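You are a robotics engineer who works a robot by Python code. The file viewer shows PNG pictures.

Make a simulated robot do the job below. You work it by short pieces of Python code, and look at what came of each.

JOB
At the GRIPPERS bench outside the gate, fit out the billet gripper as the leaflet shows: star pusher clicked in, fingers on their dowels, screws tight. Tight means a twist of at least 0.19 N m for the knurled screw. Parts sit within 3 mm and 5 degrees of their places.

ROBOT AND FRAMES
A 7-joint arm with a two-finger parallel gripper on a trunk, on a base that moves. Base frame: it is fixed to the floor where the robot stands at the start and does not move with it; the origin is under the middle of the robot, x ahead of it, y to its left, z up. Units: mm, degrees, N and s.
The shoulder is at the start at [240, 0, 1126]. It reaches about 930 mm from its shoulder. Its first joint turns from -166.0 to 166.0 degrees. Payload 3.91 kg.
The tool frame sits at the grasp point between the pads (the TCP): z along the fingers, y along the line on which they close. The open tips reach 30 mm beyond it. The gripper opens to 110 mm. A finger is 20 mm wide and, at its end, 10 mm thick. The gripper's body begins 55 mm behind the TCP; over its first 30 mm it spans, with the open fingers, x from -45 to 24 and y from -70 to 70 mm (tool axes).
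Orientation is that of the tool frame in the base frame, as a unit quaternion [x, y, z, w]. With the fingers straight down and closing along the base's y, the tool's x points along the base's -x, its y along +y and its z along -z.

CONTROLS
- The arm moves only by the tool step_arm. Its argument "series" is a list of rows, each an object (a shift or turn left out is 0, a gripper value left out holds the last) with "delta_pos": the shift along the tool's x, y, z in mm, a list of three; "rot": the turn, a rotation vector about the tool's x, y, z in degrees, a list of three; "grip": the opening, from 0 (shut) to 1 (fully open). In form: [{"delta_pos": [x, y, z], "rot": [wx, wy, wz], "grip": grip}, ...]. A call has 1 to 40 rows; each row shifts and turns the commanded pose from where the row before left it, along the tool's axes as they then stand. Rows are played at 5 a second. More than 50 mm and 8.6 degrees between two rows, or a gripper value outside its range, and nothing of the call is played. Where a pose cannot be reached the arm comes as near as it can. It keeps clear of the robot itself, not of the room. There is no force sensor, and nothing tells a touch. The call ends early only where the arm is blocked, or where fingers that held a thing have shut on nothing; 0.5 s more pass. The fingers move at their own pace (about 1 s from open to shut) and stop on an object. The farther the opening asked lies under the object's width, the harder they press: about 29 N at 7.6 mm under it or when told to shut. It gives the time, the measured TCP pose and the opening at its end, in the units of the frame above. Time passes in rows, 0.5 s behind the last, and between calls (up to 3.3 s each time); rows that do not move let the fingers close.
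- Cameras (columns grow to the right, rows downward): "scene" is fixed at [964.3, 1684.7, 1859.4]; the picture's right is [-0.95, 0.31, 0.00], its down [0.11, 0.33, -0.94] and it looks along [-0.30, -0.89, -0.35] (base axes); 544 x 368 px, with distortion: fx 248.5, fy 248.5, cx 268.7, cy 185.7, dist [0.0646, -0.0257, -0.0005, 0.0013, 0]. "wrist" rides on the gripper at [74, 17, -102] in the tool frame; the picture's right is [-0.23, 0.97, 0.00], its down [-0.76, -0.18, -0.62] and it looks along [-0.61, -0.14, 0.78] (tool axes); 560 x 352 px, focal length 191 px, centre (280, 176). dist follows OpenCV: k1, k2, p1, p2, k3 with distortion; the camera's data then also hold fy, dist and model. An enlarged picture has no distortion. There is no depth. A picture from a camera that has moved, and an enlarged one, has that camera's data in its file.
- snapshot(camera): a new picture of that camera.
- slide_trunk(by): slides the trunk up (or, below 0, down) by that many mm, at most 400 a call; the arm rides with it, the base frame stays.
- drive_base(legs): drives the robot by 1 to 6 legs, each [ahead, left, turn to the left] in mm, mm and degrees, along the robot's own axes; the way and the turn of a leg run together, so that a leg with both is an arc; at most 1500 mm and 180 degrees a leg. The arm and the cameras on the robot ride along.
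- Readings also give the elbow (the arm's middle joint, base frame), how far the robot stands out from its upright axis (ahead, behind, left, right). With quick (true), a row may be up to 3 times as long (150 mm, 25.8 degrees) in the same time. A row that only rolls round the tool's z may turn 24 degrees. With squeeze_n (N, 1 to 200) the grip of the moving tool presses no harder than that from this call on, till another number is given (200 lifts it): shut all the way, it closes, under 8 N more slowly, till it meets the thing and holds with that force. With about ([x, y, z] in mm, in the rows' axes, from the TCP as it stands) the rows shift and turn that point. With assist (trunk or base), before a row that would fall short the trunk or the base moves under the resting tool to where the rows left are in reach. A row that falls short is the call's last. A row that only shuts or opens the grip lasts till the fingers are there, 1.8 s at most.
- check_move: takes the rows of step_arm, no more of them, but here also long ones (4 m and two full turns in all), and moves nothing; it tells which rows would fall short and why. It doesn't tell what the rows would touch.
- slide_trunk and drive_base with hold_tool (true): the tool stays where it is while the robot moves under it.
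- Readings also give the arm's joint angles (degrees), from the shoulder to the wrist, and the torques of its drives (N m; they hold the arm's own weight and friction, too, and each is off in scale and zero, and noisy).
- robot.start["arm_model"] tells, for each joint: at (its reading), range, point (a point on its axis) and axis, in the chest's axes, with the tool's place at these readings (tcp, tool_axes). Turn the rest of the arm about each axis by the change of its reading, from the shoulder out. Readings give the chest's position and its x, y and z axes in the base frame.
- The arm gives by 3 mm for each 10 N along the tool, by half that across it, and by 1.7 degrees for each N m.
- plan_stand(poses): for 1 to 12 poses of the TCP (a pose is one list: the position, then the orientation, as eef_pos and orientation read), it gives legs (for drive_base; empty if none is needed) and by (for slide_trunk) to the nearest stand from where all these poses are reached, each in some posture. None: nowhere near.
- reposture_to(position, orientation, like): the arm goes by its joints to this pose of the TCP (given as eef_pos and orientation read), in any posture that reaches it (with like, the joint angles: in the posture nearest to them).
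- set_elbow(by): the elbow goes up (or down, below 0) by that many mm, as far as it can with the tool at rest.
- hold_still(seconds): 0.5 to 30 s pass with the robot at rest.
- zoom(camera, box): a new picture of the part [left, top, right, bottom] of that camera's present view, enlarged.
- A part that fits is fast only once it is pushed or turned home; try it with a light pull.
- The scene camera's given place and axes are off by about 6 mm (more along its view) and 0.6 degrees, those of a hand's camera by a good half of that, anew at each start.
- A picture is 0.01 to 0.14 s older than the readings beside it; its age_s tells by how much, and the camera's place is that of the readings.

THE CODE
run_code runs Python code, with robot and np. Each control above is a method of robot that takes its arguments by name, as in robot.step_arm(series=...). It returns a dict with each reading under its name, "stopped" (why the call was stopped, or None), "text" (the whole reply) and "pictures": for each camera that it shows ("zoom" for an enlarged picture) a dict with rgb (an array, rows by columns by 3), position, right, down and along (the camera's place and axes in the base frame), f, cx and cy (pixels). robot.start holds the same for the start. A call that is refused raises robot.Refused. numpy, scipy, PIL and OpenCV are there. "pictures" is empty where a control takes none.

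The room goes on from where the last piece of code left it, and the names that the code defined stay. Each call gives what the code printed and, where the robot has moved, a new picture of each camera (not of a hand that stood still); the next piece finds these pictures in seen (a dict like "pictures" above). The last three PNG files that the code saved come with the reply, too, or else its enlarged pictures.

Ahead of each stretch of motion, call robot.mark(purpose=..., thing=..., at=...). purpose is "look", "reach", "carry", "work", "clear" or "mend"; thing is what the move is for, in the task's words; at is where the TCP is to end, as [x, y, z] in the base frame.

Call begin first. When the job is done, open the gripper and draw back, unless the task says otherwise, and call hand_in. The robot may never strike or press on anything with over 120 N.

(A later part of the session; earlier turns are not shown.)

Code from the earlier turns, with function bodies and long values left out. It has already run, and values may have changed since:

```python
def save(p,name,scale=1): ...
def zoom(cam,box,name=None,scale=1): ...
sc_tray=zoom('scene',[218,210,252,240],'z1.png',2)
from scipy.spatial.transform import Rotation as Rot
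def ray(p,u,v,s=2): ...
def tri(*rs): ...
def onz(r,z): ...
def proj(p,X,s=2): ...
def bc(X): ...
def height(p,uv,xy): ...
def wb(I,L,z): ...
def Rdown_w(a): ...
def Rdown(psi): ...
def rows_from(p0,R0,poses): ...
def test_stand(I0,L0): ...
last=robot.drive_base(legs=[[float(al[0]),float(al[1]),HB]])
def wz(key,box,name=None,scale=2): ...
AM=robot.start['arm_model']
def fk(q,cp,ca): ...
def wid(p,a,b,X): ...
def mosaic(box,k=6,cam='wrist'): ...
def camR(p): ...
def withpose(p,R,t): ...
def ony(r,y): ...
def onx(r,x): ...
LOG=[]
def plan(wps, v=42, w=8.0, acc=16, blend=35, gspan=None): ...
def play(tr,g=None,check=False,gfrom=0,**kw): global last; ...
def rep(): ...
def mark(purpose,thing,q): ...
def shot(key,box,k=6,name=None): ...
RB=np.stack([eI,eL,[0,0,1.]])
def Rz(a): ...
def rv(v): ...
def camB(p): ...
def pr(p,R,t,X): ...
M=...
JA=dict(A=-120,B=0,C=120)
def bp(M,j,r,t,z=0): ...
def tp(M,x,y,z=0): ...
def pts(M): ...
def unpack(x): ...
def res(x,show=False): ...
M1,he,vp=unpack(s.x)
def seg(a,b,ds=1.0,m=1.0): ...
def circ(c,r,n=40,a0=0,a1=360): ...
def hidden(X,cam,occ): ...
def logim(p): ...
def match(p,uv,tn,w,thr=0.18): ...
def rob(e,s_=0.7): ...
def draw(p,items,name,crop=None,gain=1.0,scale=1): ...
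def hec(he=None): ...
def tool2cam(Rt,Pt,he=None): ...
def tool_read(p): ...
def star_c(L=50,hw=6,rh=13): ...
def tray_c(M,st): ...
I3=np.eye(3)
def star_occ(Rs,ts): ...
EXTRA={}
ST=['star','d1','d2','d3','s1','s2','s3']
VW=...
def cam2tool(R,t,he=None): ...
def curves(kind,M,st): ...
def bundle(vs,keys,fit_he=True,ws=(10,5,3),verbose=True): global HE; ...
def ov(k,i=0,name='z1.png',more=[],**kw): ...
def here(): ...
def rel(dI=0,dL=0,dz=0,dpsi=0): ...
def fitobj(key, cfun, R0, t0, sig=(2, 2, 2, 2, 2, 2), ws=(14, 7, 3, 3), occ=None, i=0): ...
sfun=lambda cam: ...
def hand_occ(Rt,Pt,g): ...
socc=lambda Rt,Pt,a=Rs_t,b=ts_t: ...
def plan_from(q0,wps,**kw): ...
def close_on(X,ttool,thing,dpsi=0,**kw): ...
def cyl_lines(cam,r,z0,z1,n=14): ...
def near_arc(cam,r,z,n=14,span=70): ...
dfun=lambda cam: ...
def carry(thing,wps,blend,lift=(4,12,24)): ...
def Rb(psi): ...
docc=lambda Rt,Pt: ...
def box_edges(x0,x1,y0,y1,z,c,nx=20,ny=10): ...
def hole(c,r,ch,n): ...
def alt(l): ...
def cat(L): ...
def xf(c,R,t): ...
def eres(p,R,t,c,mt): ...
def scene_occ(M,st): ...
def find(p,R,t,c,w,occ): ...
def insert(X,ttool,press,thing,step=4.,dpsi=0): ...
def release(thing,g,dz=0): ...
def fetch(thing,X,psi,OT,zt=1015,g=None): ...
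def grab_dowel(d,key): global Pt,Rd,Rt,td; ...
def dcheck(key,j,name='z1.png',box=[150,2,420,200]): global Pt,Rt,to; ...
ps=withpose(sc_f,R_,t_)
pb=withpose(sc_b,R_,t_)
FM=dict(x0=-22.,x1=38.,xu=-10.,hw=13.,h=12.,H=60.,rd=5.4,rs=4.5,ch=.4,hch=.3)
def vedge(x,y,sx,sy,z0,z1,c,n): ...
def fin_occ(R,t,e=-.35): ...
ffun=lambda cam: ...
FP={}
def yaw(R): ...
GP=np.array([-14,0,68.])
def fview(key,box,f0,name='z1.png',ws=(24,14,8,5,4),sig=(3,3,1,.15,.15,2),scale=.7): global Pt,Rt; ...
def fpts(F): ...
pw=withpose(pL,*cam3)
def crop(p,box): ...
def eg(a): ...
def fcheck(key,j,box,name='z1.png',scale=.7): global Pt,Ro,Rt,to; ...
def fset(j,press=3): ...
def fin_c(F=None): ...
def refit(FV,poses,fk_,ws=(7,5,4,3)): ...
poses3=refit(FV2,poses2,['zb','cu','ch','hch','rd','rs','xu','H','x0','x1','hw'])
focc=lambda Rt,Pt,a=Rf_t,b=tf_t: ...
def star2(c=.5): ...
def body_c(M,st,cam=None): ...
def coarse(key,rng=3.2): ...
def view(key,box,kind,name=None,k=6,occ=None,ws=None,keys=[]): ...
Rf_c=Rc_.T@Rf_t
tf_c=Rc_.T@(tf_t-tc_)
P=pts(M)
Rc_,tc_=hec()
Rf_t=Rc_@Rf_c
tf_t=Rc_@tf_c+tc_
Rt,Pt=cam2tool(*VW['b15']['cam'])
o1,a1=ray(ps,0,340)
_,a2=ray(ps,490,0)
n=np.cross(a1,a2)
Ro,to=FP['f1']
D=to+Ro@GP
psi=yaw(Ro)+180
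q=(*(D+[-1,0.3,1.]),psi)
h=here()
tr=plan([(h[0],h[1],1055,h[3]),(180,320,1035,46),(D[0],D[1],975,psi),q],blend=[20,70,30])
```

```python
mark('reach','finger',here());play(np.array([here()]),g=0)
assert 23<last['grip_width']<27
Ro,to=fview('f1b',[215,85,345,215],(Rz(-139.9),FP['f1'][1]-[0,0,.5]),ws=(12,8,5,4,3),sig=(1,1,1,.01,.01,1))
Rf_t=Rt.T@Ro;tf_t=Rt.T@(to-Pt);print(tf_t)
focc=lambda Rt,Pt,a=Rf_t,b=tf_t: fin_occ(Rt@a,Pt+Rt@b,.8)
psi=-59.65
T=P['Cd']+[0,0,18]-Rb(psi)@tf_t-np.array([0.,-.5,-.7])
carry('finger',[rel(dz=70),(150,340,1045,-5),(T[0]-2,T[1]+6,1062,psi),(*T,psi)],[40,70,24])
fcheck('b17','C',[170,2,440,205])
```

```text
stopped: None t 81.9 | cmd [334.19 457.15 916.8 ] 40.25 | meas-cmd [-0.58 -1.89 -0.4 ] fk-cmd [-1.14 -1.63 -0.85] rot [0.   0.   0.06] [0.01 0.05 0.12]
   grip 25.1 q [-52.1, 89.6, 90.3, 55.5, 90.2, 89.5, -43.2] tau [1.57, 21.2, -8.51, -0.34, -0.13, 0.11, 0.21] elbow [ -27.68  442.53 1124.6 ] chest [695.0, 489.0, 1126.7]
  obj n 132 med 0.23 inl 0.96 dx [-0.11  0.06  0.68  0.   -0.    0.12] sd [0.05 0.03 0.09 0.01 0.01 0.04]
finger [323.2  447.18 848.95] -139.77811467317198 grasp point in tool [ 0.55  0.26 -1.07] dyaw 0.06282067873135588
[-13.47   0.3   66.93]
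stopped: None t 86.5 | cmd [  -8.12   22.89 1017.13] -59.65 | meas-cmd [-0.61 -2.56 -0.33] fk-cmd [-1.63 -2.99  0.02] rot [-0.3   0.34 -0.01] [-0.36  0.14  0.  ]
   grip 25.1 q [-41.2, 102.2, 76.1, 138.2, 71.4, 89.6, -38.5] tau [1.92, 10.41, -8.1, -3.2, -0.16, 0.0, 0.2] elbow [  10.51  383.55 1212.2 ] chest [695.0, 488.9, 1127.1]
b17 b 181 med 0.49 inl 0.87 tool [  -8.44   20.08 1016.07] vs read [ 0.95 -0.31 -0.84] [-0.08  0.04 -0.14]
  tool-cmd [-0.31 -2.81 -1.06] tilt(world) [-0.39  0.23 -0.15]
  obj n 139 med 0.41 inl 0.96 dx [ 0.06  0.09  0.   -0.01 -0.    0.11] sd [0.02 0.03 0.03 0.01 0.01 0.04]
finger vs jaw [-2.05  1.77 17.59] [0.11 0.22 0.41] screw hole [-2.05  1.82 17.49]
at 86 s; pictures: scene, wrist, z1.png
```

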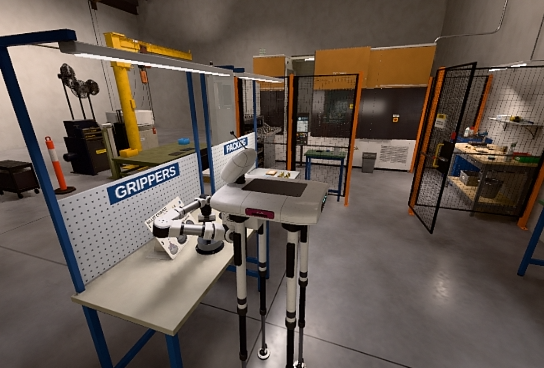

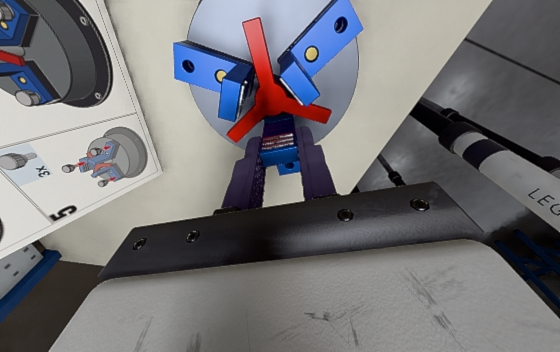

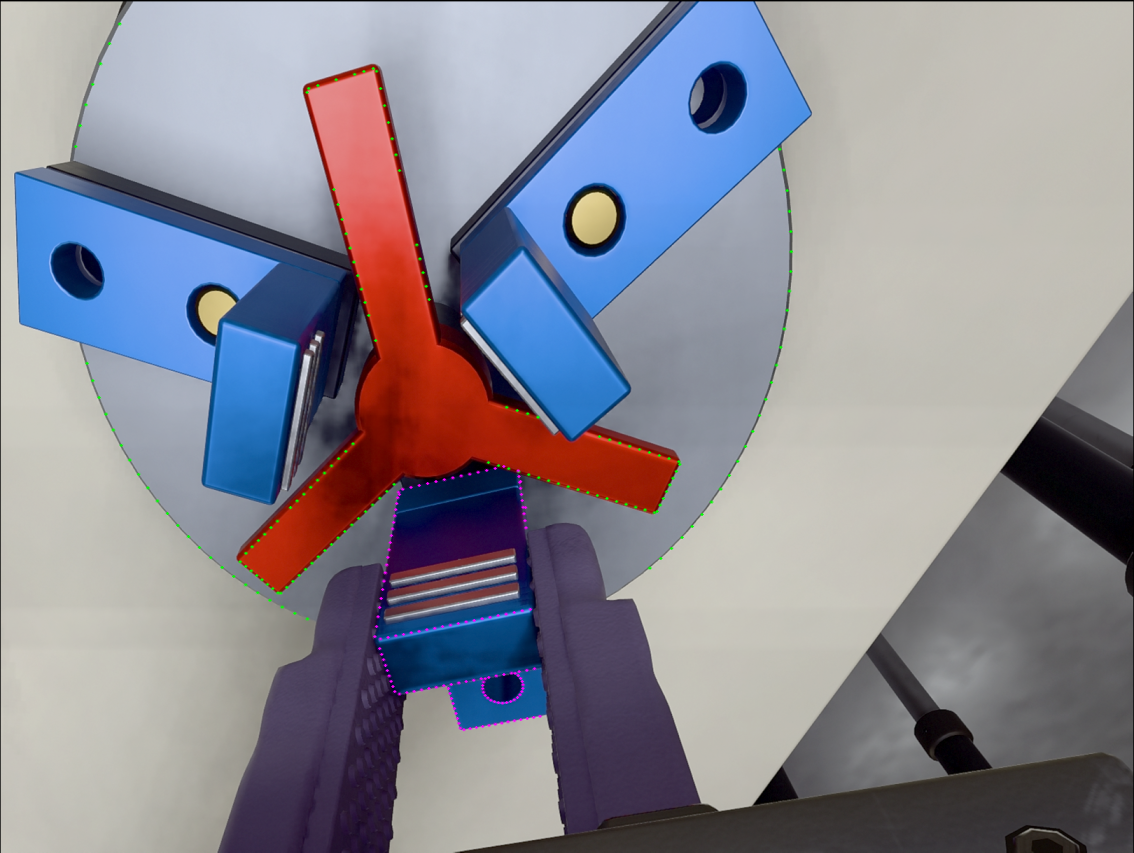

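```python
d=P['Cd']-to;q=rel(d[0],d[1],-3.5,-.1);mark('carry','finger',q);play(np.array([q]))
fcheck('b18','C',[170,2,400,205],scale=.5)
```

```text
stopped: None t 86.9 | cmd [  -7.62   25.55 1013.63] -59.75 | meas-cmd [-0.39  0.53 -0.03] fk-cmd [-1.06 -1.79  0.46] rot [-0.47  0.19 -0.19] [-0.35  0.15 -0.1 ]
   grip 25.1 q [-41.9, 101.9, 76.5, 138.5, 71.9, 89.5, -38.0] tau [1.97, 10.58, -8.45, -2.8, -0.17, 0.0, 0.22] elbow [   7.44  385.86 1211.3 ] chest [695.1, 489.1, 1127.1]
b18 b 177 med 0.50 inl 0.75 tool [  -8.07   23.35 1012.93] vs read [ 0.23 -1.36 -0.93] [-0.01 -0.14  0.11]
  tool-cmd [-0.44 -2.2  -0.7 ] tilt(world) [-0.35  0.12  0.23]
  obj n 144 med 0.36 inl 0.98 dx [ 0.08  0.09 -0.   -0.01 -0.01  0.17] sd [0.02 0.02 0.03 0.01 0.01 0.04]
finger vs jaw [ 0.55 -0.28 14.44] [0.45 0.24 0.29] screw hole [ 0.55 -0.08 14.33]
at 87 s; pictures: scene, wrist, z1.png
```

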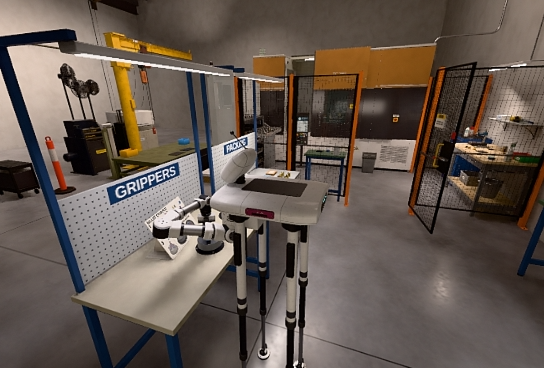

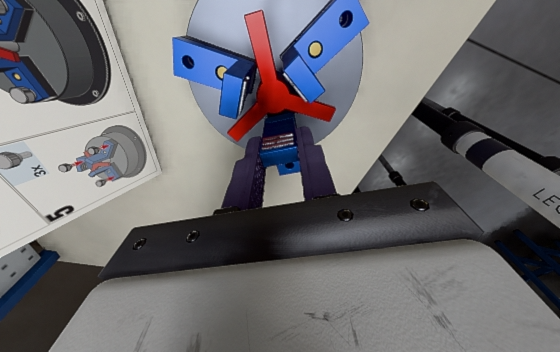

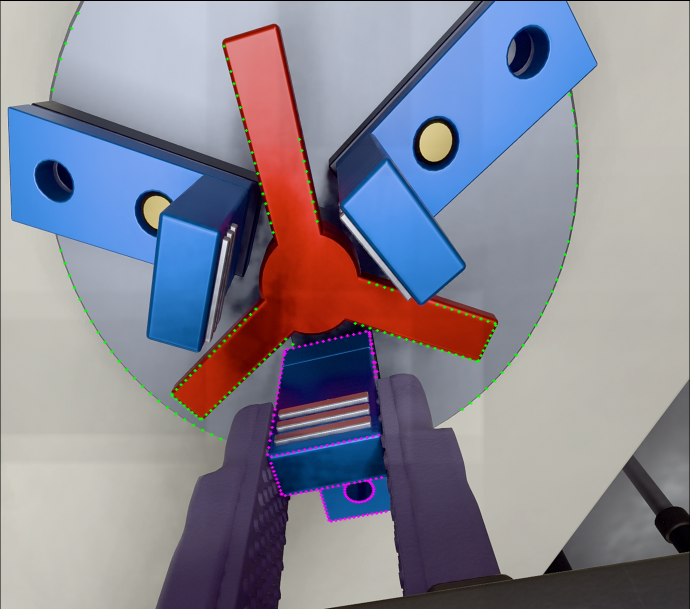

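```python
for j in 'ABC': M.update({'fx'+j:0.,'fy'+j:0.,'fa'+j:0.})
M.update(fxB=.6,fyB=.35,fxA=-.2,fyA=-.4,fz=0.1)
def fpose(M,j): return Rz(M['ba']+JA[j]+M['fa'+j]),bp(M,j,42+M['fx'+j],M['fy'+j],M['fz'])
def fin_top():
    F=FM;e=box_edges(F['xu'],F['x1'],-F['hw'],F['hw'],F['h'],F['ch'],20,12)
    return cat([e[0],e[1],e[3]]+box_edges(F['x0'],F['xu'],-F['hw'],F['hw'],F['H'],F['cu'],6,12)+[hole((0,0,F['h']),F['rd'],F['hch'],20),hole((26,0,F['h']),F['rs'],F['hch'],20)])
FT=fin_top();_bc2=body_c
def body_c(M,st,cam=None): return cat([_bc2(M,st)]+[xf(FT,*fpose(M,j)) for j in 'ABC' if 'F'+j in st])
for j in 'AB': EXTRA['F'+j]=fin_occ(*fpose(M,j),0.)
bundle(['b14','b15','b16','b17','b18'],['fxA','fyA','faA','fxB','fyB','faB','fz'],False,(7,5,4))
print({k:round(float(v),2) for k,v in M.items() if k[0]=='f'})
Rt,Pt=cam2tool(*VW['b18']['cam']);Ro,to,X=fitobj('b18',ffun,Rt@Rf_t,Pt+Rt@tf_t,sig=(.5,.5,.03,.01,.01,.5),ws=(5,4,3),occ=fin_occ)
print(to-P['Cd'],yaw(Ro))
assert np.linalg.norm((to-P['Cd'])[:2])<1.2
fset('C',press=2)
fcheck('b19','C',[170,2,400,205],scale=.6)
```

```text
b14 b 346 med 0.29 inl 0.93 tool [ 35.46  -2.   999.06] vs read [ 0.11 -0.1   0.59] [-0.05 -0.02  0.07]
b15 b 384 med 0.41 inl 0.92 tool [  -6.15  -27.51 1017.37] vs read [ 1.71  0.46 -0.46] [0.01 0.08 0.09]
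b15 t 36 med 0.25 inl 1.00 tool [  -6.15  -27.51 1017.37] vs read [ 1.71  0.46 -0.46] [0.01 0.08 0.09]
b16 b 356 med 0.39 inl 0.88 tool [  -8.13  -26.24 1000.  ] vs read [ 1.29  0.4  -0.33] [-0.09  0.12  0.09]
b17 b 416 med 0.43 inl 0.88 tool [  -8.81   20.14 1016.08] vs read [ 0.58 -0.25 -0.83] [-0.03 -0.11 -0.02]
b18 b 401 med 0.49 inl 0.93 tool [  -7.81   23.77 1012.84] vs read [ 0.48 -0.94 -1.02] [-0.09 -0.11 -0.02]
{'fxA': -0.21, 'fyA': -0.66, 'faA': 0.01, 'fxB': 0.71, 'fyB': 0.42, 'faB': 0.15, 'fxC': 0.0, 'fyC': 0.0, 'faC': 0.0, 'fz': 0.36}
  obj n 144 med 0.36 inl 0.98 dx [ 0.08  0.09 -0.   -0.01 -0.01  0.17] sd [0.02 0.02 0.03 0.01 0.01 0.04]
[ 0.2   0.97 14.34] 120.586284163592
shift [ -0.26  -1.01 -14.34]
stopped: None t 88.1 | cmd [ -7.89  24.54 997.29] -60.07 | meas-cmd [-0.42 -1.98  2.11] fk-cmd [-0.54 -1.7   3.07] rot [0.25 0.06 0.05] [0.12 0.18 0.1 ]
   grip 25.1 q [-41.4, 101.4, 78.9, 139.3, 74.4, 88.4, -38.3] tau [1.5, 8.79, -6.17, -1.72, -0.12, -0.15, 0.27] elbow [   7.79  384.6  1203.7 ] chest [695.9, 488.9, 1127.5]
b19 b 376 med 0.57 inl 0.87 tool [ -8.3   22.67 998.9 ] vs read [ 0.04 -0.2  -0.86] [-0.04 -0.04  0.02]
  tool-cmd [-0.42 -1.86  1.61] tilt(world) [-0.07 -0.26 -0.05]
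  obj n 101 med 0.24 inl 0.98 dx [ 0.13  0.16 -0.01 -0.   -0.    0.28] sd [0.02 0.03 0.03 0.01 0.01 0.05]
finger vs jaw [ 0.19 -0.51  0.41] [-0.05  0.17 -0.17] screw hole [ 0.19 -0.54  0.33]
at 88 s; pictures: scene, wrist, z1.png
```

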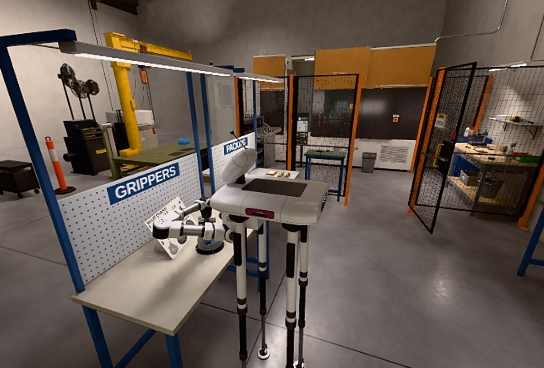

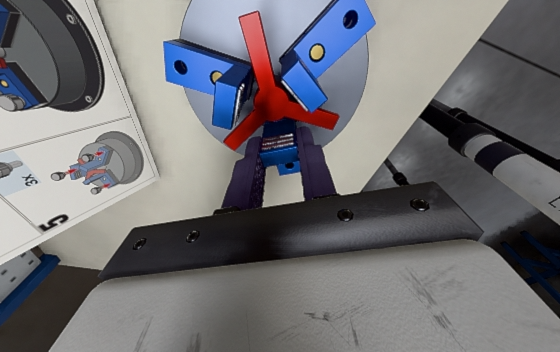

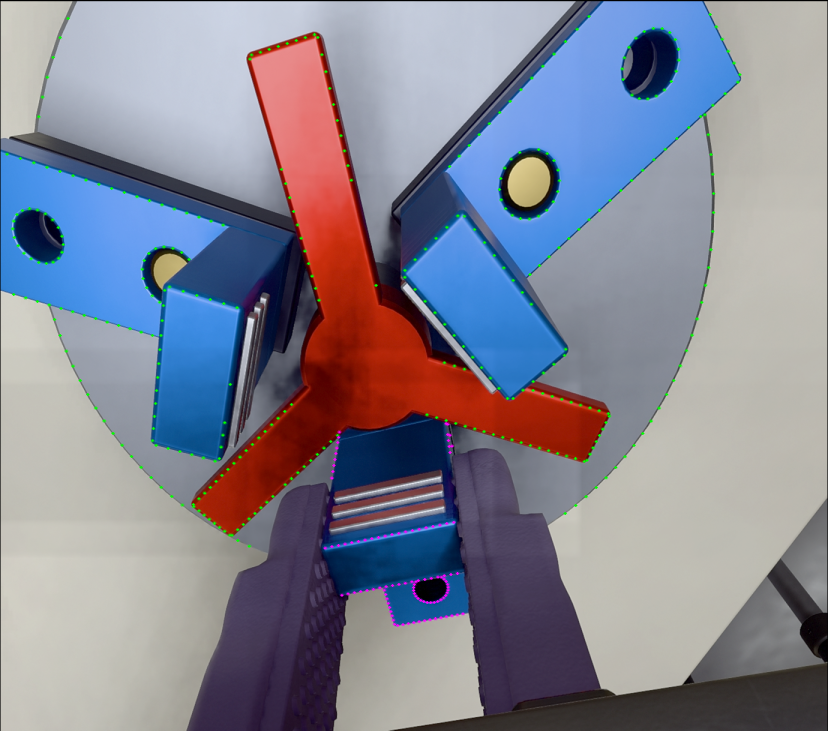

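```python
M.update(fxC=.2,fyC=-.5);ST.append('FC');EXTRA['FC']=fin_occ(*fpose(M,'C'),0.)
pst=withpose(sc_tray,*vp['sc'][:2])
X0=onz(ray(pst,335,441),P['s3'][2])
def zat(uv,r):
    o,d=ray(pst,*uv);u=d[:2]/np.linalg.norm(d[:2]);return height(pst,uv,X0[:2]-u*r)[2]-X0[2]
print('head bottom',zat((338,492),12),'collar bottom',zat((339,504),7),'collar w',wid(pst,(314,490),(363,490),X0),'shank w',wid(pst,(327,510),(352,510),X0))
release('finger',38,2.2)
D=P['s3']+[0,0,19]-np.array([-.3,-.8,-.5]);psi=0;q=(*D,psi);h=here()
tr=plan([(h[0],h[1],1052,h[3]),(D[0],D[1]+75,1030,-15),(D[0],D[1],D[2]+50,psi),q],blend=[20,50,28]);print(tr)
mark('reach','knurled screw',q);play(tr)
Rt,Pt=view('t10',[170,45,440,225],'t')
print('screw in tool',Rt.T@(P['s3']-Pt))
ov('t10',0,'z1.png',gain=.7,scale=.7)
```

```text
head bottom -11.161177726737264 collar bottom -18.2582045990398 collar w 14.980528724804692 shank w 7.639549407917122
stopped: None t 89.0 | cmd [ -7.89  24.54 999.49] -60.07 | meas-cmd [-0.42 -1.98 -0.19] fk-cmd [-0.05 -1.4   0.45] rot [0.09 0.08 0.05] [0.11 0.17 0.  ]
   grip 38.1 q [-41.5, 101.4, 78.9, 139.3, 74.4, 88.4, -38.3] tau [2.02, 9.81, -7.85, -1.97, -0.2, 0.01, 0.24] elbow [   7.79  384.6  1203.7 ] chest [696.0, 488.6, 1127.2]
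[[  -7.89   24.54 1008.59  -60.07]
 [  -7.89   24.52 1032.86  -60.07]
 [  -8.74    5.24 1049.28  -54.5 ]
 [  -9.9   -21.05 1045.58  -46.92]
 [ -11.06  -47.33 1041.88  -39.33]
 [ -12.22  -73.61 1038.18  -31.75]
 [ -13.38  -99.9  1034.47  -24.17]
 [ -14.38 -127.79 1026.37  -16.58]
 [ -14.78 -159.08 1004.14   -9.52]
 [ -14.78 -188.09  976.87   -3.71]
 [ -14.78 -205.93  942.72   -0.15]
 [ -14.78 -206.67  918.48    0.  ]
 [ -14.78 -206.67  909.38    0.  ]]
stopped: None t 92.2 | cmd [ -14.78 -206.67  909.38] 0.0 | meas-cmd [-0.03 -0.91 -0.68] fk-cmd [ 0.95 -0.39 -1.32] rot [ 0.14 -0.29 -0.09] [-0.04 -0.12 -0.13]
   grip 38.1 q [1.4, 100.6, 99.2, 111.4, 83.2, 77.6, -111.0] tau [2.24, 14.92, -9.17, -2.05, -0.27, 0.1, 0.23] elbow [  79.98  137.54 1185.1 ] chest [696.4, 488.8, 1125.2]
t10 t 134 med 0.11 inl 0.99 tool [ -13.79 -207.22  908.65] vs read [ 0.51 -0.47  0.8 ] [-0.06 -0.06 -0.02]
  tool-cmd [ 0.99 -0.56 -0.73] tilt(world) [-0.07  0.12  0.09]
screw in tool [-1.25  0.22 18.77]
at 92 s; pictures: scene, wrist, z1.png
```

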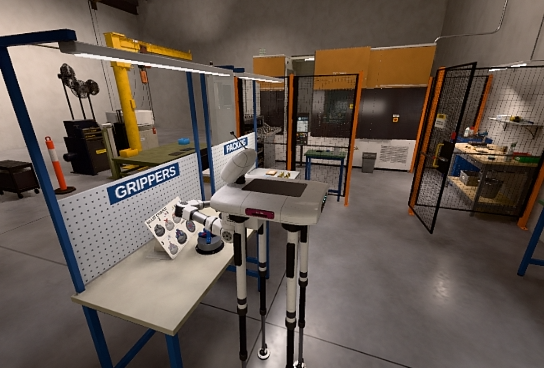

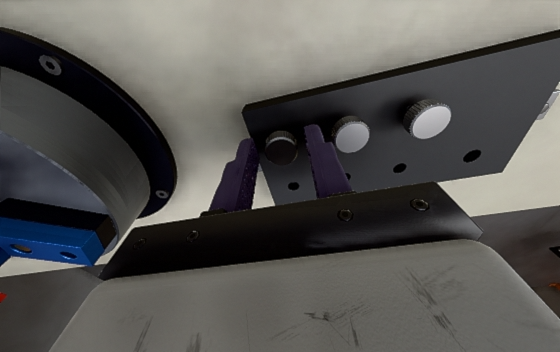

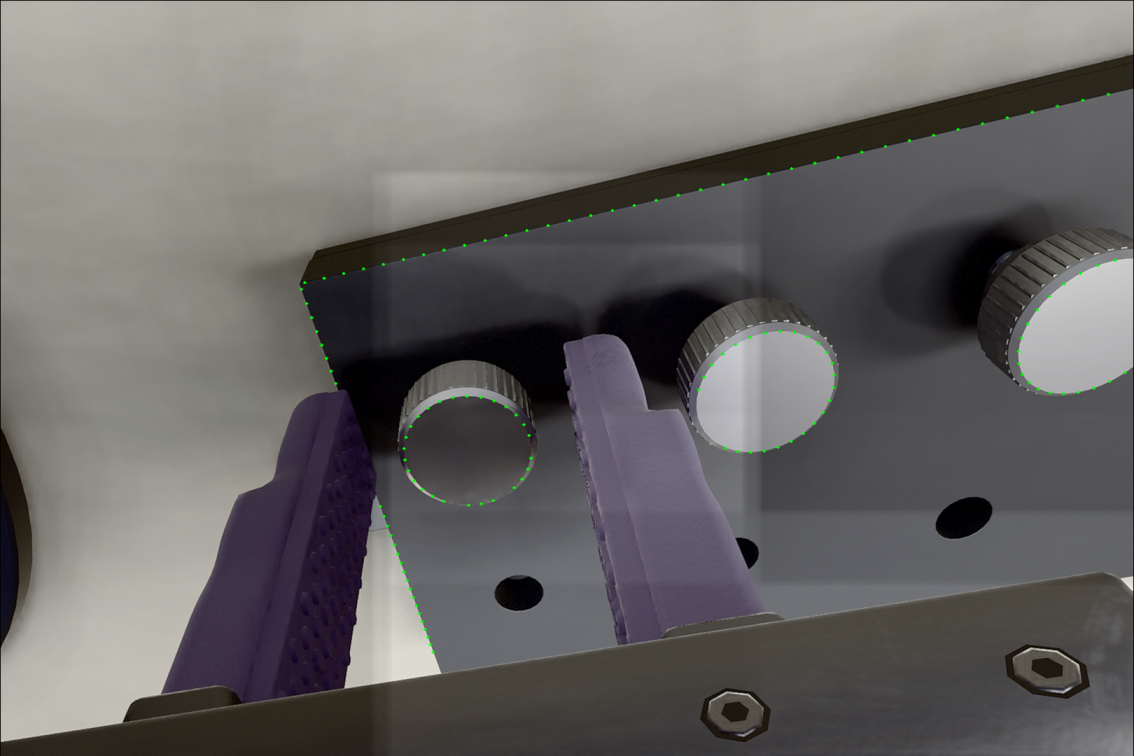

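```python
scfun=lambda cam: cat([(lambda a,b:(a[0],a[1],b[0]))(circ((0,0,0),11.04,60),circ((0,0,-1),12,60))])
scocc=lambda Rt,Pt:[('cyl',Rt,Pt,13,(17,32)),('cyl',Rt,Pt,8,(30,39)),('cyl',Rt,Pt,5,(30,58))]
def grab_screw(s_,key):
    global Rt,Pt,ts,Rs
    close_on(P[s_],[0,0,19],'knurled screw',squeeze_n=20);ST.remove(s_)
    assert 21<last['grip_width']<25
    Rt,Pt=view(key,[150,45,440,225],'t',occ=scocc)
    Ro,to,X=fitobj(key,scfun,I3,P[s_],sig=(.3,.3,.02,.01,.01,.01),ws=(6,4,3));ts=Rt.T@(to-Pt);Rs=Rt.T@I3;print('ts',ts,'hole',Rt.T@(P[s_]-[0,0,30]-Pt))
def shole(j): R_,t_=fpose(M,j);return t_+R_@[26,0,12]
def scheck(key,j,box=[150,2,420,215],name='z1.png',scale=.6,sig=(.3,.3,.02,.01,.01,.01),ws=(6,4,3),crop=None):
    global Rt,Pt,to
    Rt,Pt=view(key,box,'b',occ=scocc)
    Ro,to,X=fitobj(key,scfun,Rt@Rs,Pt+Rt@ts,sig=sig,ws=ws)
    print('screw top vs jaw hole',to-P[j+'s'],'tip',to+Ro@[0,0,-37]-P[j+'s'],'finger hole',shole(j)-P[j+'s'],'in tool',Rt.T@(to-Pt))
    ov(key,0,name,[X],gain=.7,scale=scale,crop=crop)
grab_screw('s3','t11')
psi=58
T=P['As']+[0,0,12+43]-Rb(psi)@ts-np.array([0.7,-.8,-1])
carry('knurled screw',[rel(dz=70),(-24,-115,1020,42),(T[0],T[1],1026,psi),(*T,psi)],[40,40,16])
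scheck('sA1','A')
```

```text
stopped: None t 93.9 | cmd [ -16.04 -206.88  909.61] 0.0 | meas-cmd [-1.1  -0.48 -1.21] fk-cmd [ 0.56 -0.37 -0.99] rot [ 0.14 -0.29 -0.09] [ 0.01 -0.19 -0.14]
   grip 22.8 q [1.5, 100.6, 99.1, 111.5, 83.1, 77.7, -111.2] tau [1.82, 14.2, -9.57, -1.61, -0.17, 0.06, 0.22] elbow [  77.42  134.15 1184.4 ] chest [696.4, 488.8, 1125.2]
t11 t 102 med 0.14 inl 1.00 tool [ -15.22 -207.77  909.31] vs read [ 1.01 -0.4   0.72] [-0.09 -0.09  0.  ]
  tool-cmd [ 0.82 -0.88 -0.3 ] tilt(world) [-0.05  0.13  0.13]
  obj n 25 med 0.52 inl 0.76 dx [ 0.13 -0.13  0.   -0.    0.    0.  ] sd [0.04 0.04 0.02 0.01 0.01 0.01]
ts [ 0.31 -0.18 19.43] hole [ 0.24 -0.35 49.43]
stopped: None t 97.2 | cmd [ -28.45  -61.02 1006.94] 58.0 | meas-cmd [ 0.04 -0.   -1.34] fk-cmd [ 0.46 -0.38 -0.87] rot [-0.06  0.34 -0.07] [-0.01  0.26 -0.1 ]
   grip 22.8 q [-25.3, 110.9, 83.2, 132.7, 70.1, 81.0, -164.8] tau [1.8, 10.54, -8.46, -2.98, -0.11, 0.02, 0.22] elbow [  43.72  288.63 1255.2 ] chest [696.3, 488.8, 1124.7]
sA1 b 268 med 0.42 inl 0.87 tool [ -28.15  -61.1  1006.37] vs read [0.13 0.23 0.39] [-0.09  0.05 -0.04]
  tool-cmd [ 0.3  -0.08 -0.57] tilt(world) [ 0.13 -0.11  0.02]
  obj n 25 med 0.11 inl 0.92 dx [-0.03 -0.07  0.   -0.    0.    0.  ] sd [0.03 0.03 0.02 0.01 0.01 0.01]
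screw top vs jaw hole [-0.39  0.69 55.44] tip [-0.31  0.86 18.44] finger hole [-0.47  0.51 12.36] in tool [ 0.23 -0.17 19.43]
at 97 s; pictures: scene, wrist, z1.png
```

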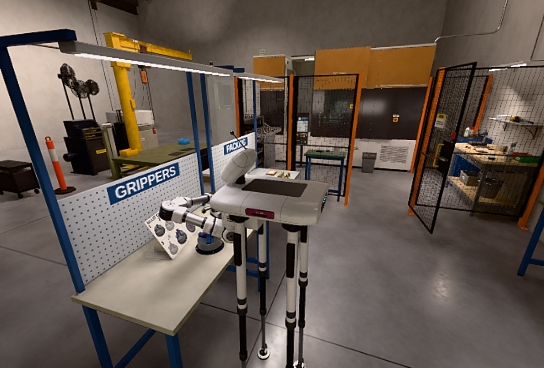

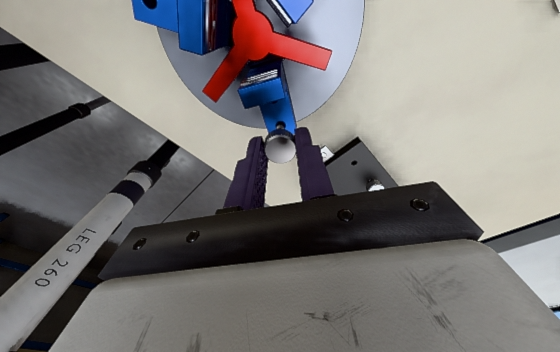

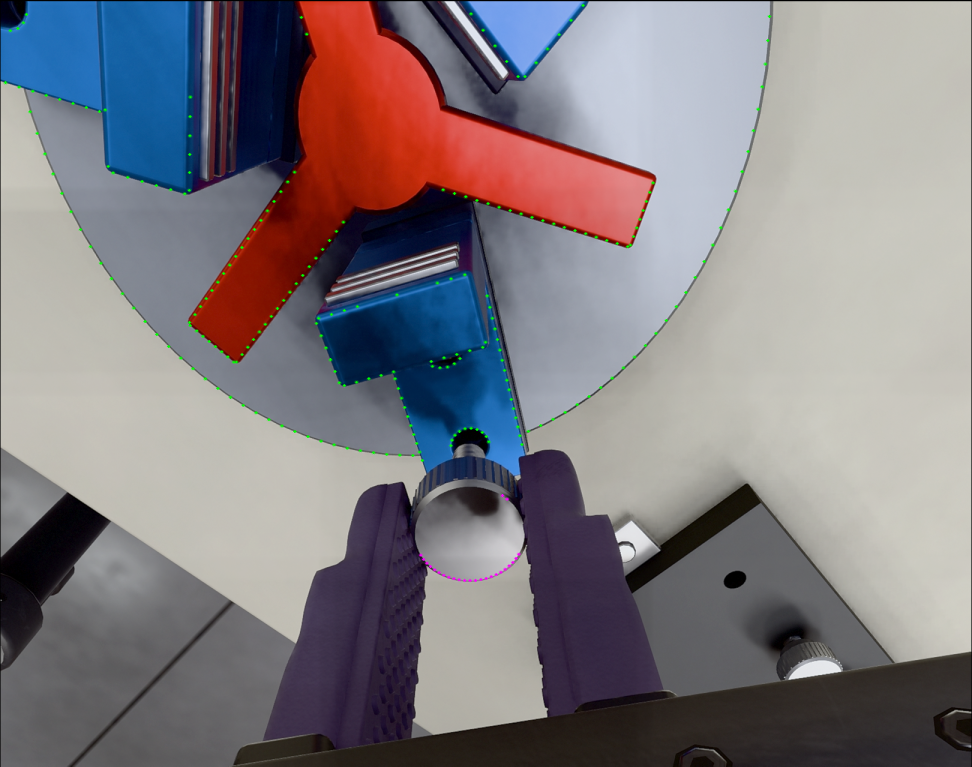

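```python
cam=VW['sA1']['cam'][1];Ro=Rt@Rs
ov('sA1',0,'z1.png',[xf(near_arc(Ro.T@(cam-to),r,-z),Ro,to)[0] for r,z in((3.9,33),(3.9,37),(12,11))]+[xf(scfun(0),Ro,to)[0]],gain=.7,scale=4,crop=(660,690,910,990))
print(last['text'])
```

```text
clock: 97.2
eef_pos: [824.1, 89.3, 1005.6]
orientation: [0.984, 0.175, 0.003, 0.0]
grip_width: 22.8
joint angles: [-25.3, 110.9, 83.2, 132.7, 70.1, 81.0, -164.8]
joint torques: [1.8, 10.54, -8.46, -2.98, -0.11, 0.02, 0.22]
elbow: [1095.8, 320.9, 1255.2]
joints allow a turn about the tool's z of: [340.0, -10.0]
trunk travel left (down, up): [-641.0, 41.0]
robot x, y, heading: [585.3, 573.7, -37.6]
stands out: [629.0, 340.0, 340.0, 340.0]
chest position: [696.3, 488.8, 1124.7]
chest axes: [[0.7926, -0.6098, 0.0], [0.6098, 0.7926, 0.0], [0.0, 0.0, 1.0]]
at 97 s; pictures: z1.png
```

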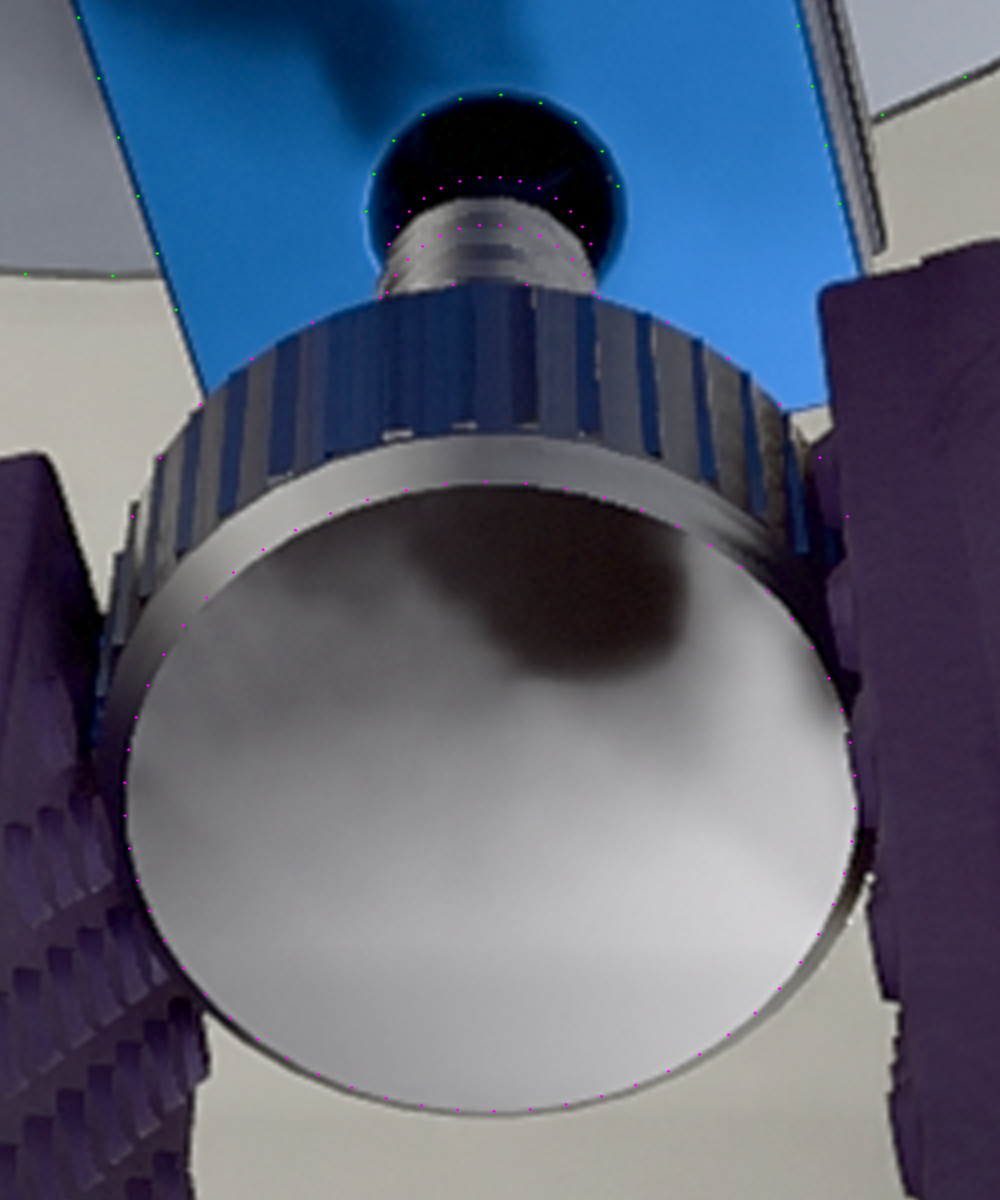

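```python
def sinsert(j,ztop=34.):
    tip=to+Rt@Rs@[0,0,-36.5];a=(0.7*shole(j)+0.3*P[j+'s'])-tip;b=P[j+'s']-tip;dz=P[j+'s'][2]+ztop-to[2]
    zs=np.linspace(-2.5,dz,6);f=np.clip((zs-(b[2]+10))/(-7),0,1)
    tr=np.array([rel(*(a[:2]*(1-k)+b[:2]*k),z) for z,k in zip(zs,f)]);print(tr-here())
    mark('work','knurled screw',tr[-1]);play(tr)
sinsert('A')
scheck('sA2','A',scale=.5)
```

```text
[[ -0.01  -0.51  -2.5    0.  ]
 [ -0.01  -0.51  -6.29   0.  ]
 [  0.04  -0.56 -10.07   0.  ]
 [  0.22  -0.76 -13.86   0.  ]
 [  0.31  -0.86 -17.65   0.  ]
 [  0.31  -0.86 -21.44   0.  ]]
stopped: None t 98.7 | cmd [-28.14 -61.88 985.5 ] 58.0 | meas-cmd [-0.25 -1.28  0.9 ] fk-cmd [0.86 0.05 0.47] rot [-0.19  0.43 -0.07] [-0.16  0.32 -0.13]
   grip 23.3 q [-24.5, 110.0, 86.4, 133.4, 73.1, 79.2, -165.7] tau [3.0, 9.77, -7.33, -2.33, -0.6, -0.18, 0.25] elbow [  45.93  284.65 1251.9 ] chest [696.5, 489.0, 1124.7]
sA2 b 196 med 0.48 inl 0.86 tool [-28.06 -62.34 985.55] vs read [-0.21  0.05 -0.49] [ 0.13 -0.07  0.01]
  tool-cmd [ 0.08 -0.46  0.05] tilt(world) [ 0.32 -0.39  0.09]
  obj n 31 med 0.13 inl 0.87 dx [-0.   -0.03 -0.   -0.    0.   -0.  ] sd [0.03 0.03 0.02 0.01 0.01 0.01]
screw top vs jaw hole [-0.18 -0.44 34.62] tip [ 0.09 -0.15 -2.38] finger hole [-0.47  0.51 12.36] in tool [ 0.28 -0.17 19.43]
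at 99 s; pictures: scene, wrist, z1.png
```

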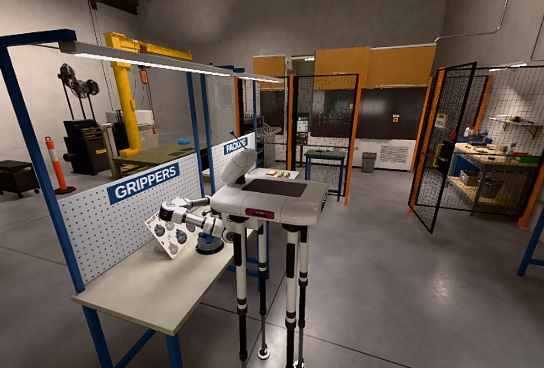

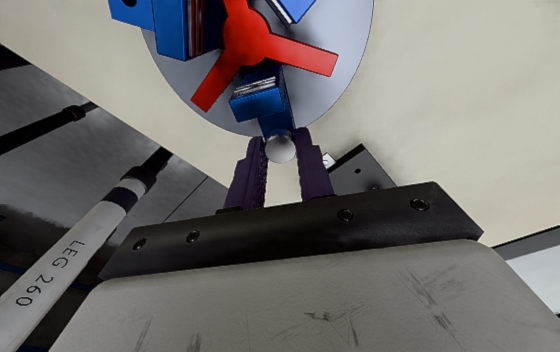

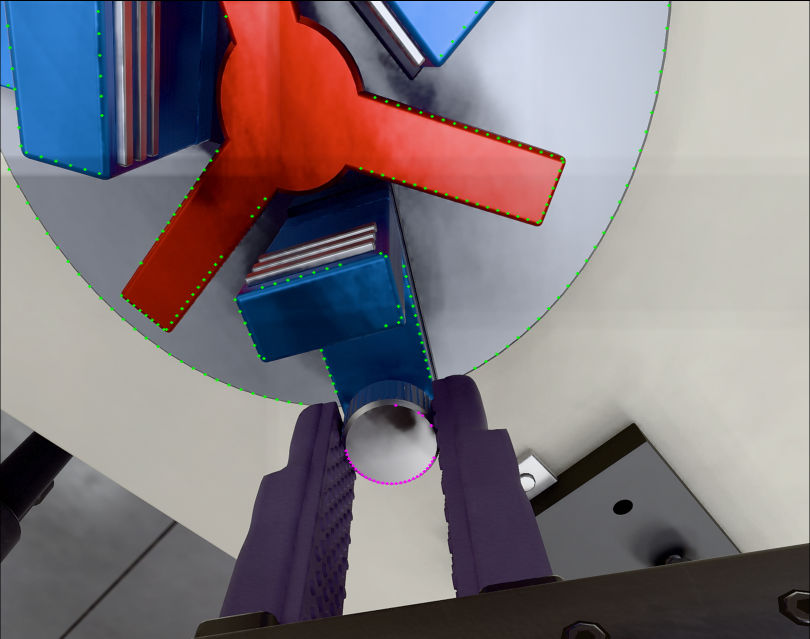

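```python
def rows_from(p0,R0,poses):
    rows=[];p=np.array(p0,float);R=R0
    for q in poses:
        P_,Rn=q[0],q[1]
        row={'delta_pos':[round(float(v),6) for v in R.T@(P_-p)],'rot':[round(float(v),6) for v in Rot.from_matrix(R.T@Rn).as_rotvec(degrees=True)]}
        if len(q)>2 and q[2] is not None: row['grip']=float(np.clip(q[2]/110,0,1))
        rows.append(row);p=np.array(P_,float);R=Rn
    return rows
def roll(q0,deg,step=23.5):
    n=int(np.ceil(abs(deg)/step));return [np.array(q0)+[0,0,0,deg*(i+1)/n] for i in range(n)]
q=rel(0,0.1,-1.8)
mark('work','knurled screw',q);play(np.array([q]+roll(q,-180)))
scheck('sA3','A',box=[150,70,420,230],scale=.6,sig=(.1,.1,.5,.01,.01,.01))
```

```text
stopped: None t 101.1 | cmd [-28.14 -61.78 983.7 ] -122.0 | meas-cmd [1.97 0.98 1.9 ] fk-cmd [1.16 1.2  1.02] rot [ 0.06 -0.34 -0.29] [ 0.09 -0.39 -0.14]
   grip 23.0 q [-22.6, 93.5, 80.0, 133.5, 80.7, 95.2, 10.6] tau [4.17, 9.21, -7.51, -0.76, -0.71, -1.41, 0.26] elbow [  71.91  283.84 1153.  ] chest [696.7, 489.2, 1125.6]
sA3 b 145 med 0.29 inl 0.90 tool [-27.84 -61.23 985.42] vs read [-1.07 -0.57  0.57] [-0.09  0.03  0.1 ]
  tool-cmd [0.29 0.55 1.72] tilt(world) [ 0.21 -0.23  0.27]
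  obj n 29 med 0.26 inl 0.86 dx [-0.04  0.06  0.2   0.    0.    0.  ] sd [0.07 0.07 0.13 0.01 0.01 0.01]
screw top vs jaw hole [-0.07  0.   34.68] tip [ 0.06  0.05 -2.32] finger hole [-0.47  0.51 12.36] in tool [ 0.27 -0.12 19.24]
at 101 s; pictures: scene, wrist, z1.png
```

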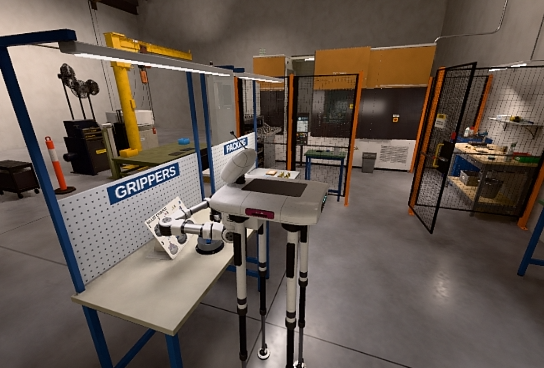

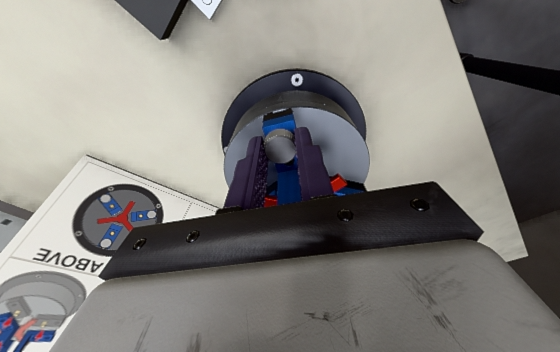

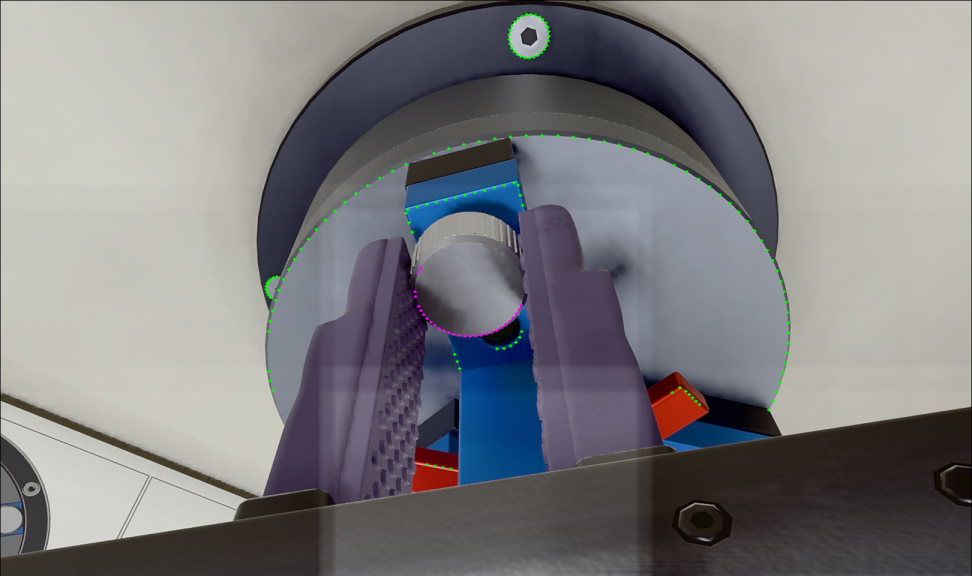

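```python
def frames(q):
    T=np.eye(4);out=[]
    for i in range(7):
        a=np.array(AM['axis'][i]);a/=np.linalg.norm(a);pt=np.array(AM['point'][i])
        aw,pw_=T[:3,:3]@a,T[:3,:3]@pt+T[:3,3]
        Ri=Rot.from_rotvec(a*np.radians(q[i]-AM['at'][i])).as_matrix();Ti=np.eye(4);Ti[:3,:3]=Ri;Ti[:3,3]=pt-Ri@pt;T=T@Ti
        out.append((aw,pw_/1000,T.copy()))
    return out
def gfeat(q):
    fr=frames(q);gz=np.array([0,0,1.]);ptsm=[(2,np.array(AM['point'][3])),(4,np.array(AM['point'][5])),(6,np.array(AM['tcp']))]
    F=np.zeros((7,3))
    for k,(li,pt) in enumerate(ptsm):
        X=(fr[li][2][:3,:3]@pt+fr[li][2][:3,3])/1000
        for i in range(li+1): F[i,k]=fr[i][0]@np.cross(X-fr[i][1],gz)
    return np.hstack([F,np.eye(7)])
Ls=[l[1] for l in LOG];A_=np.array([gfeat(l['joint angles']) for l in Ls]);Y_=np.array([l['joint torques'] for l in Ls]);sg=np.array([.4,.4,.35,.35,.06,.06,.04])
good=np.array([abs((bc(l[1]['eef_pos'])-bc(l[0]['P']))[2]+.8)<1.6 for l in LOG])
for _ in range(5):
    GC=np.linalg.lstsq((A_[good]/sg[None,:,None]).reshape(-1,10),(Y_[good]/sg).ravel(),rcond=None)[0];E_=Y_-A_@GC;good=(np.abs(E_/sg).max(1)<3.2)
print(GC,good.sum(),len(good),E_[good].std(0))
def wrench(r,zt=40):
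    q=r['joint angles'];fr=frames(q);T=fr[6][2];X=(T[:3,:3]@(np.array(AM['tcp'])+[0,0,-zt])+T[:3,3])/1000
    dt=np.array(r['joint torques'])-gfeat(q)@GC
    J=np.array([np.r_[np.cross(a,X-p_),a[2]] for a,p_,_ in fr]);w=np.linalg.lstsq(J/sg[:,None],-dt/sg,rcond=None)[0]
    return RB@np.array(r['chest axes']).T@w[:3],round(float(dt[6]),3)
for l in LOG[-3:]: print('force on tool',*wrench(l[1]))
for i in(4,5,10,11): print(i,*wrench(LOG[i][1]))
```

```text
[49.54 19.58  0.83  1.77 -8.92 -0.33 -0.58 -0.18  0.04  0.22] 34 45 [0.31 0.39 0.34 0.28 0.06 0.07 0.04]
force on tool [-0.19  0.12 -0.95] 0.005
force on tool [1.93 0.37 2.41] 0.035
force on tool [4.16 4.75 5.65] 0.045
4 [ 0.56  1.4  14.76] 0.065
5 [ 1.3  -3.22 -7.3 ] -0.085
10 [-0.12  0.66 12.62] 0.055
11 [ 0.26 -0.57 -2.07] -0.085
at 101 s; pictures: none, as the robot has not moved
```

```python
q=rel(.5,.6,-.7)
mark('work','knurled screw',q);play(np.array([q]+roll(q,-155)));print(*wrench(last))
scheck('sA4','A',scale=.6,sig=(.1,.1,.5,.01,.01,.01))
```

```text
stopped: None t 103.1 | cmd [-27.64 -61.18 983.  ] -277.0 | meas-cmd [ 0.33 -1.9   1.7 ] fk-cmd [ 0.73 -0.82  1.42] rot [0.06 0.15 0.07] [-0.01  0.09 -0.21]
   grip 23.0 q [-22.1, 90.6, 78.8, 133.3, 81.8, 97.8, 165.3] tau [1.65, 10.79, -7.18, -0.64, -0.18, 0.07, 0.26] elbow [  68.45  280.64 1136.9 ] chest [696.2, 489.1, 1125.4]
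[ 0.02 -0.15  4.65] 0.045
sA4 b 212 med 0.39 inl 0.93 tool [-27.55 -61.84 983.99] vs read [-0.42  0.42 -0.39] [ 0.05 -0.02  0.01]
  tool-cmd [ 0.09 -0.67  0.98] tilt(world) [ 0.15 -0.03  0.11]
  obj n 28 med 0.11 inl 0.86 dx [ 0.04 -0.01  0.32 -0.    0.    0.  ] sd [0.04 0.09 0.14 0.01 0.01 0.01]
screw top vs jaw hole [ 0.1  -0.01 33.37] tip [ 0.09  0.17 -3.63] finger hole [-0.47  0.51 12.36] in tool [ 0.31 -0.15 19.12]
at 103 s; pictures: scene, wrist, z1.png
```

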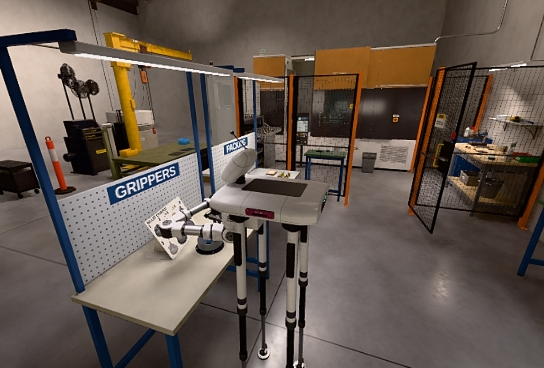

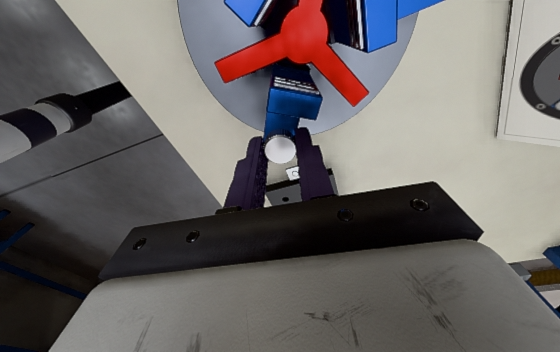

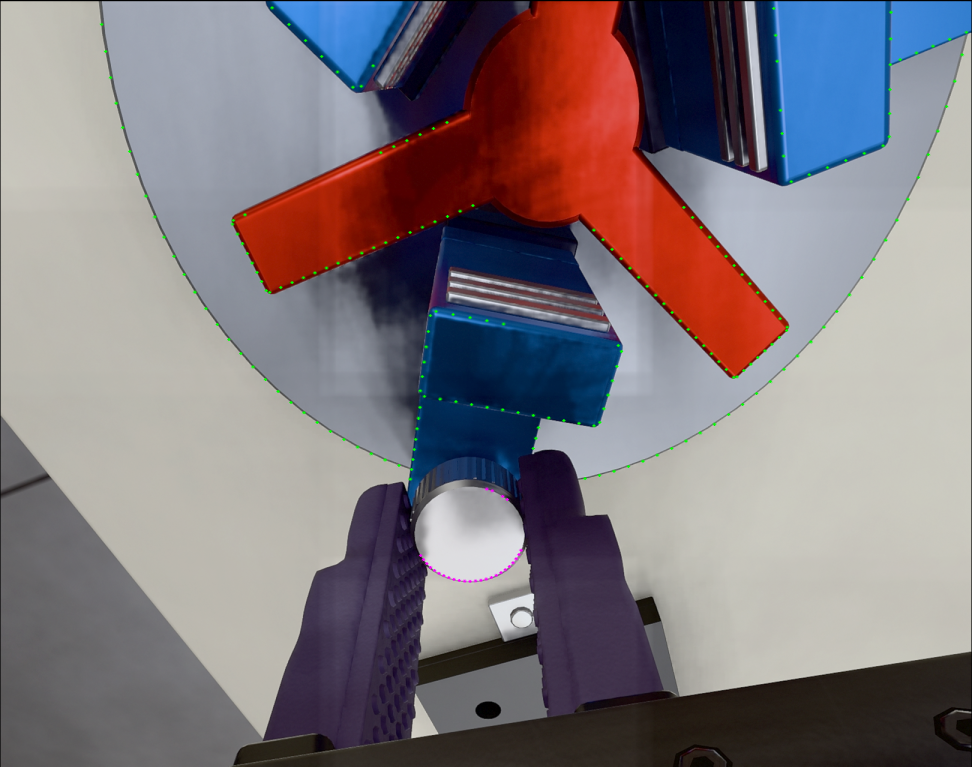

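```python
def rewind(dI=0,dL=0,dz=0,deg=None):
    deg=deg or (last['joint angles'][6]+166)
    q=rel(dI,dL,dz);rs=roll(q,deg);mark('work','knurled screw',q)
    if dI or dL or dz: play(np.array([here(),q]+rs),g=[31]+[None]*(len(rs)+1))
    else: play(np.array([q]+rs),g=[31]+[None]*len(rs))
def stroke(dI=0,dL=0,dz=-.8,deg=None,close=True):
    deg=deg or (166-last['joint angles'][6])
    q0=rel(dI,dL,0);q=rel(dI,dL,dz);rs=roll(q,-deg);mark('work','knurled screw',q)
    pre=([q0] if (dI or dL) else [])
    play(np.array(pre+([q0] if close else [])+([q] if dz else [])+rs),g=[None]*len(pre)+([0] if close else [])+[None]*(len(rs)+1));print(*wrench(last))
rewind()
scheck('sA5','A',scale=.5,sig=(1,1,1,.01,.01,.01),ws=(12,8,5,3))
```

```text
stopped: None t 107.0 | cmd [-27.64 -61.18 983.  ] 54.3 | meas-cmd [-0.45 -0.1  -0.2 ] fk-cmd [ 0.11 -0.06 -1.03] rot [-0.21 -0.15 -0.15] [-0.07 -0.12 -0.14]
   grip 31.0 q [-24.8, 111.2, 87.7, 133.7, 72.9, 77.0, -161.5] tau [2.07, 10.95, -8.4, -2.6, -0.24, 0.09, 0.22] elbow [  42.82  287.68 1260.6 ] chest [696.5, 488.8, 1125.6]
sA5 b 201 med 0.37 inl 0.90 tool [-27.13 -60.91 981.86] vs read [ 0.16  0.21 -0.53] [-0.01  0.07  0.16]
  tool-cmd [ 0.5   0.27 -1.14] tilt(world) [-0.17  0.06  0.3 ]
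  obj n 23 med 1.58 inl 0.43 dx [ 0.6   0.28  1.06  0.    0.   -0.  ] sd [0.14 0.13 0.36 0.01 0.01 0.01]
screw top vs jaw hole [ 1.22  1.13 31.98] tip [ 1.2   1.1  -5.02] finger hole [-0.47  0.51 12.36] in tool [ 0.88  0.14 18.37]
at 107 s; pictures: scene, wrist, z1.png
```

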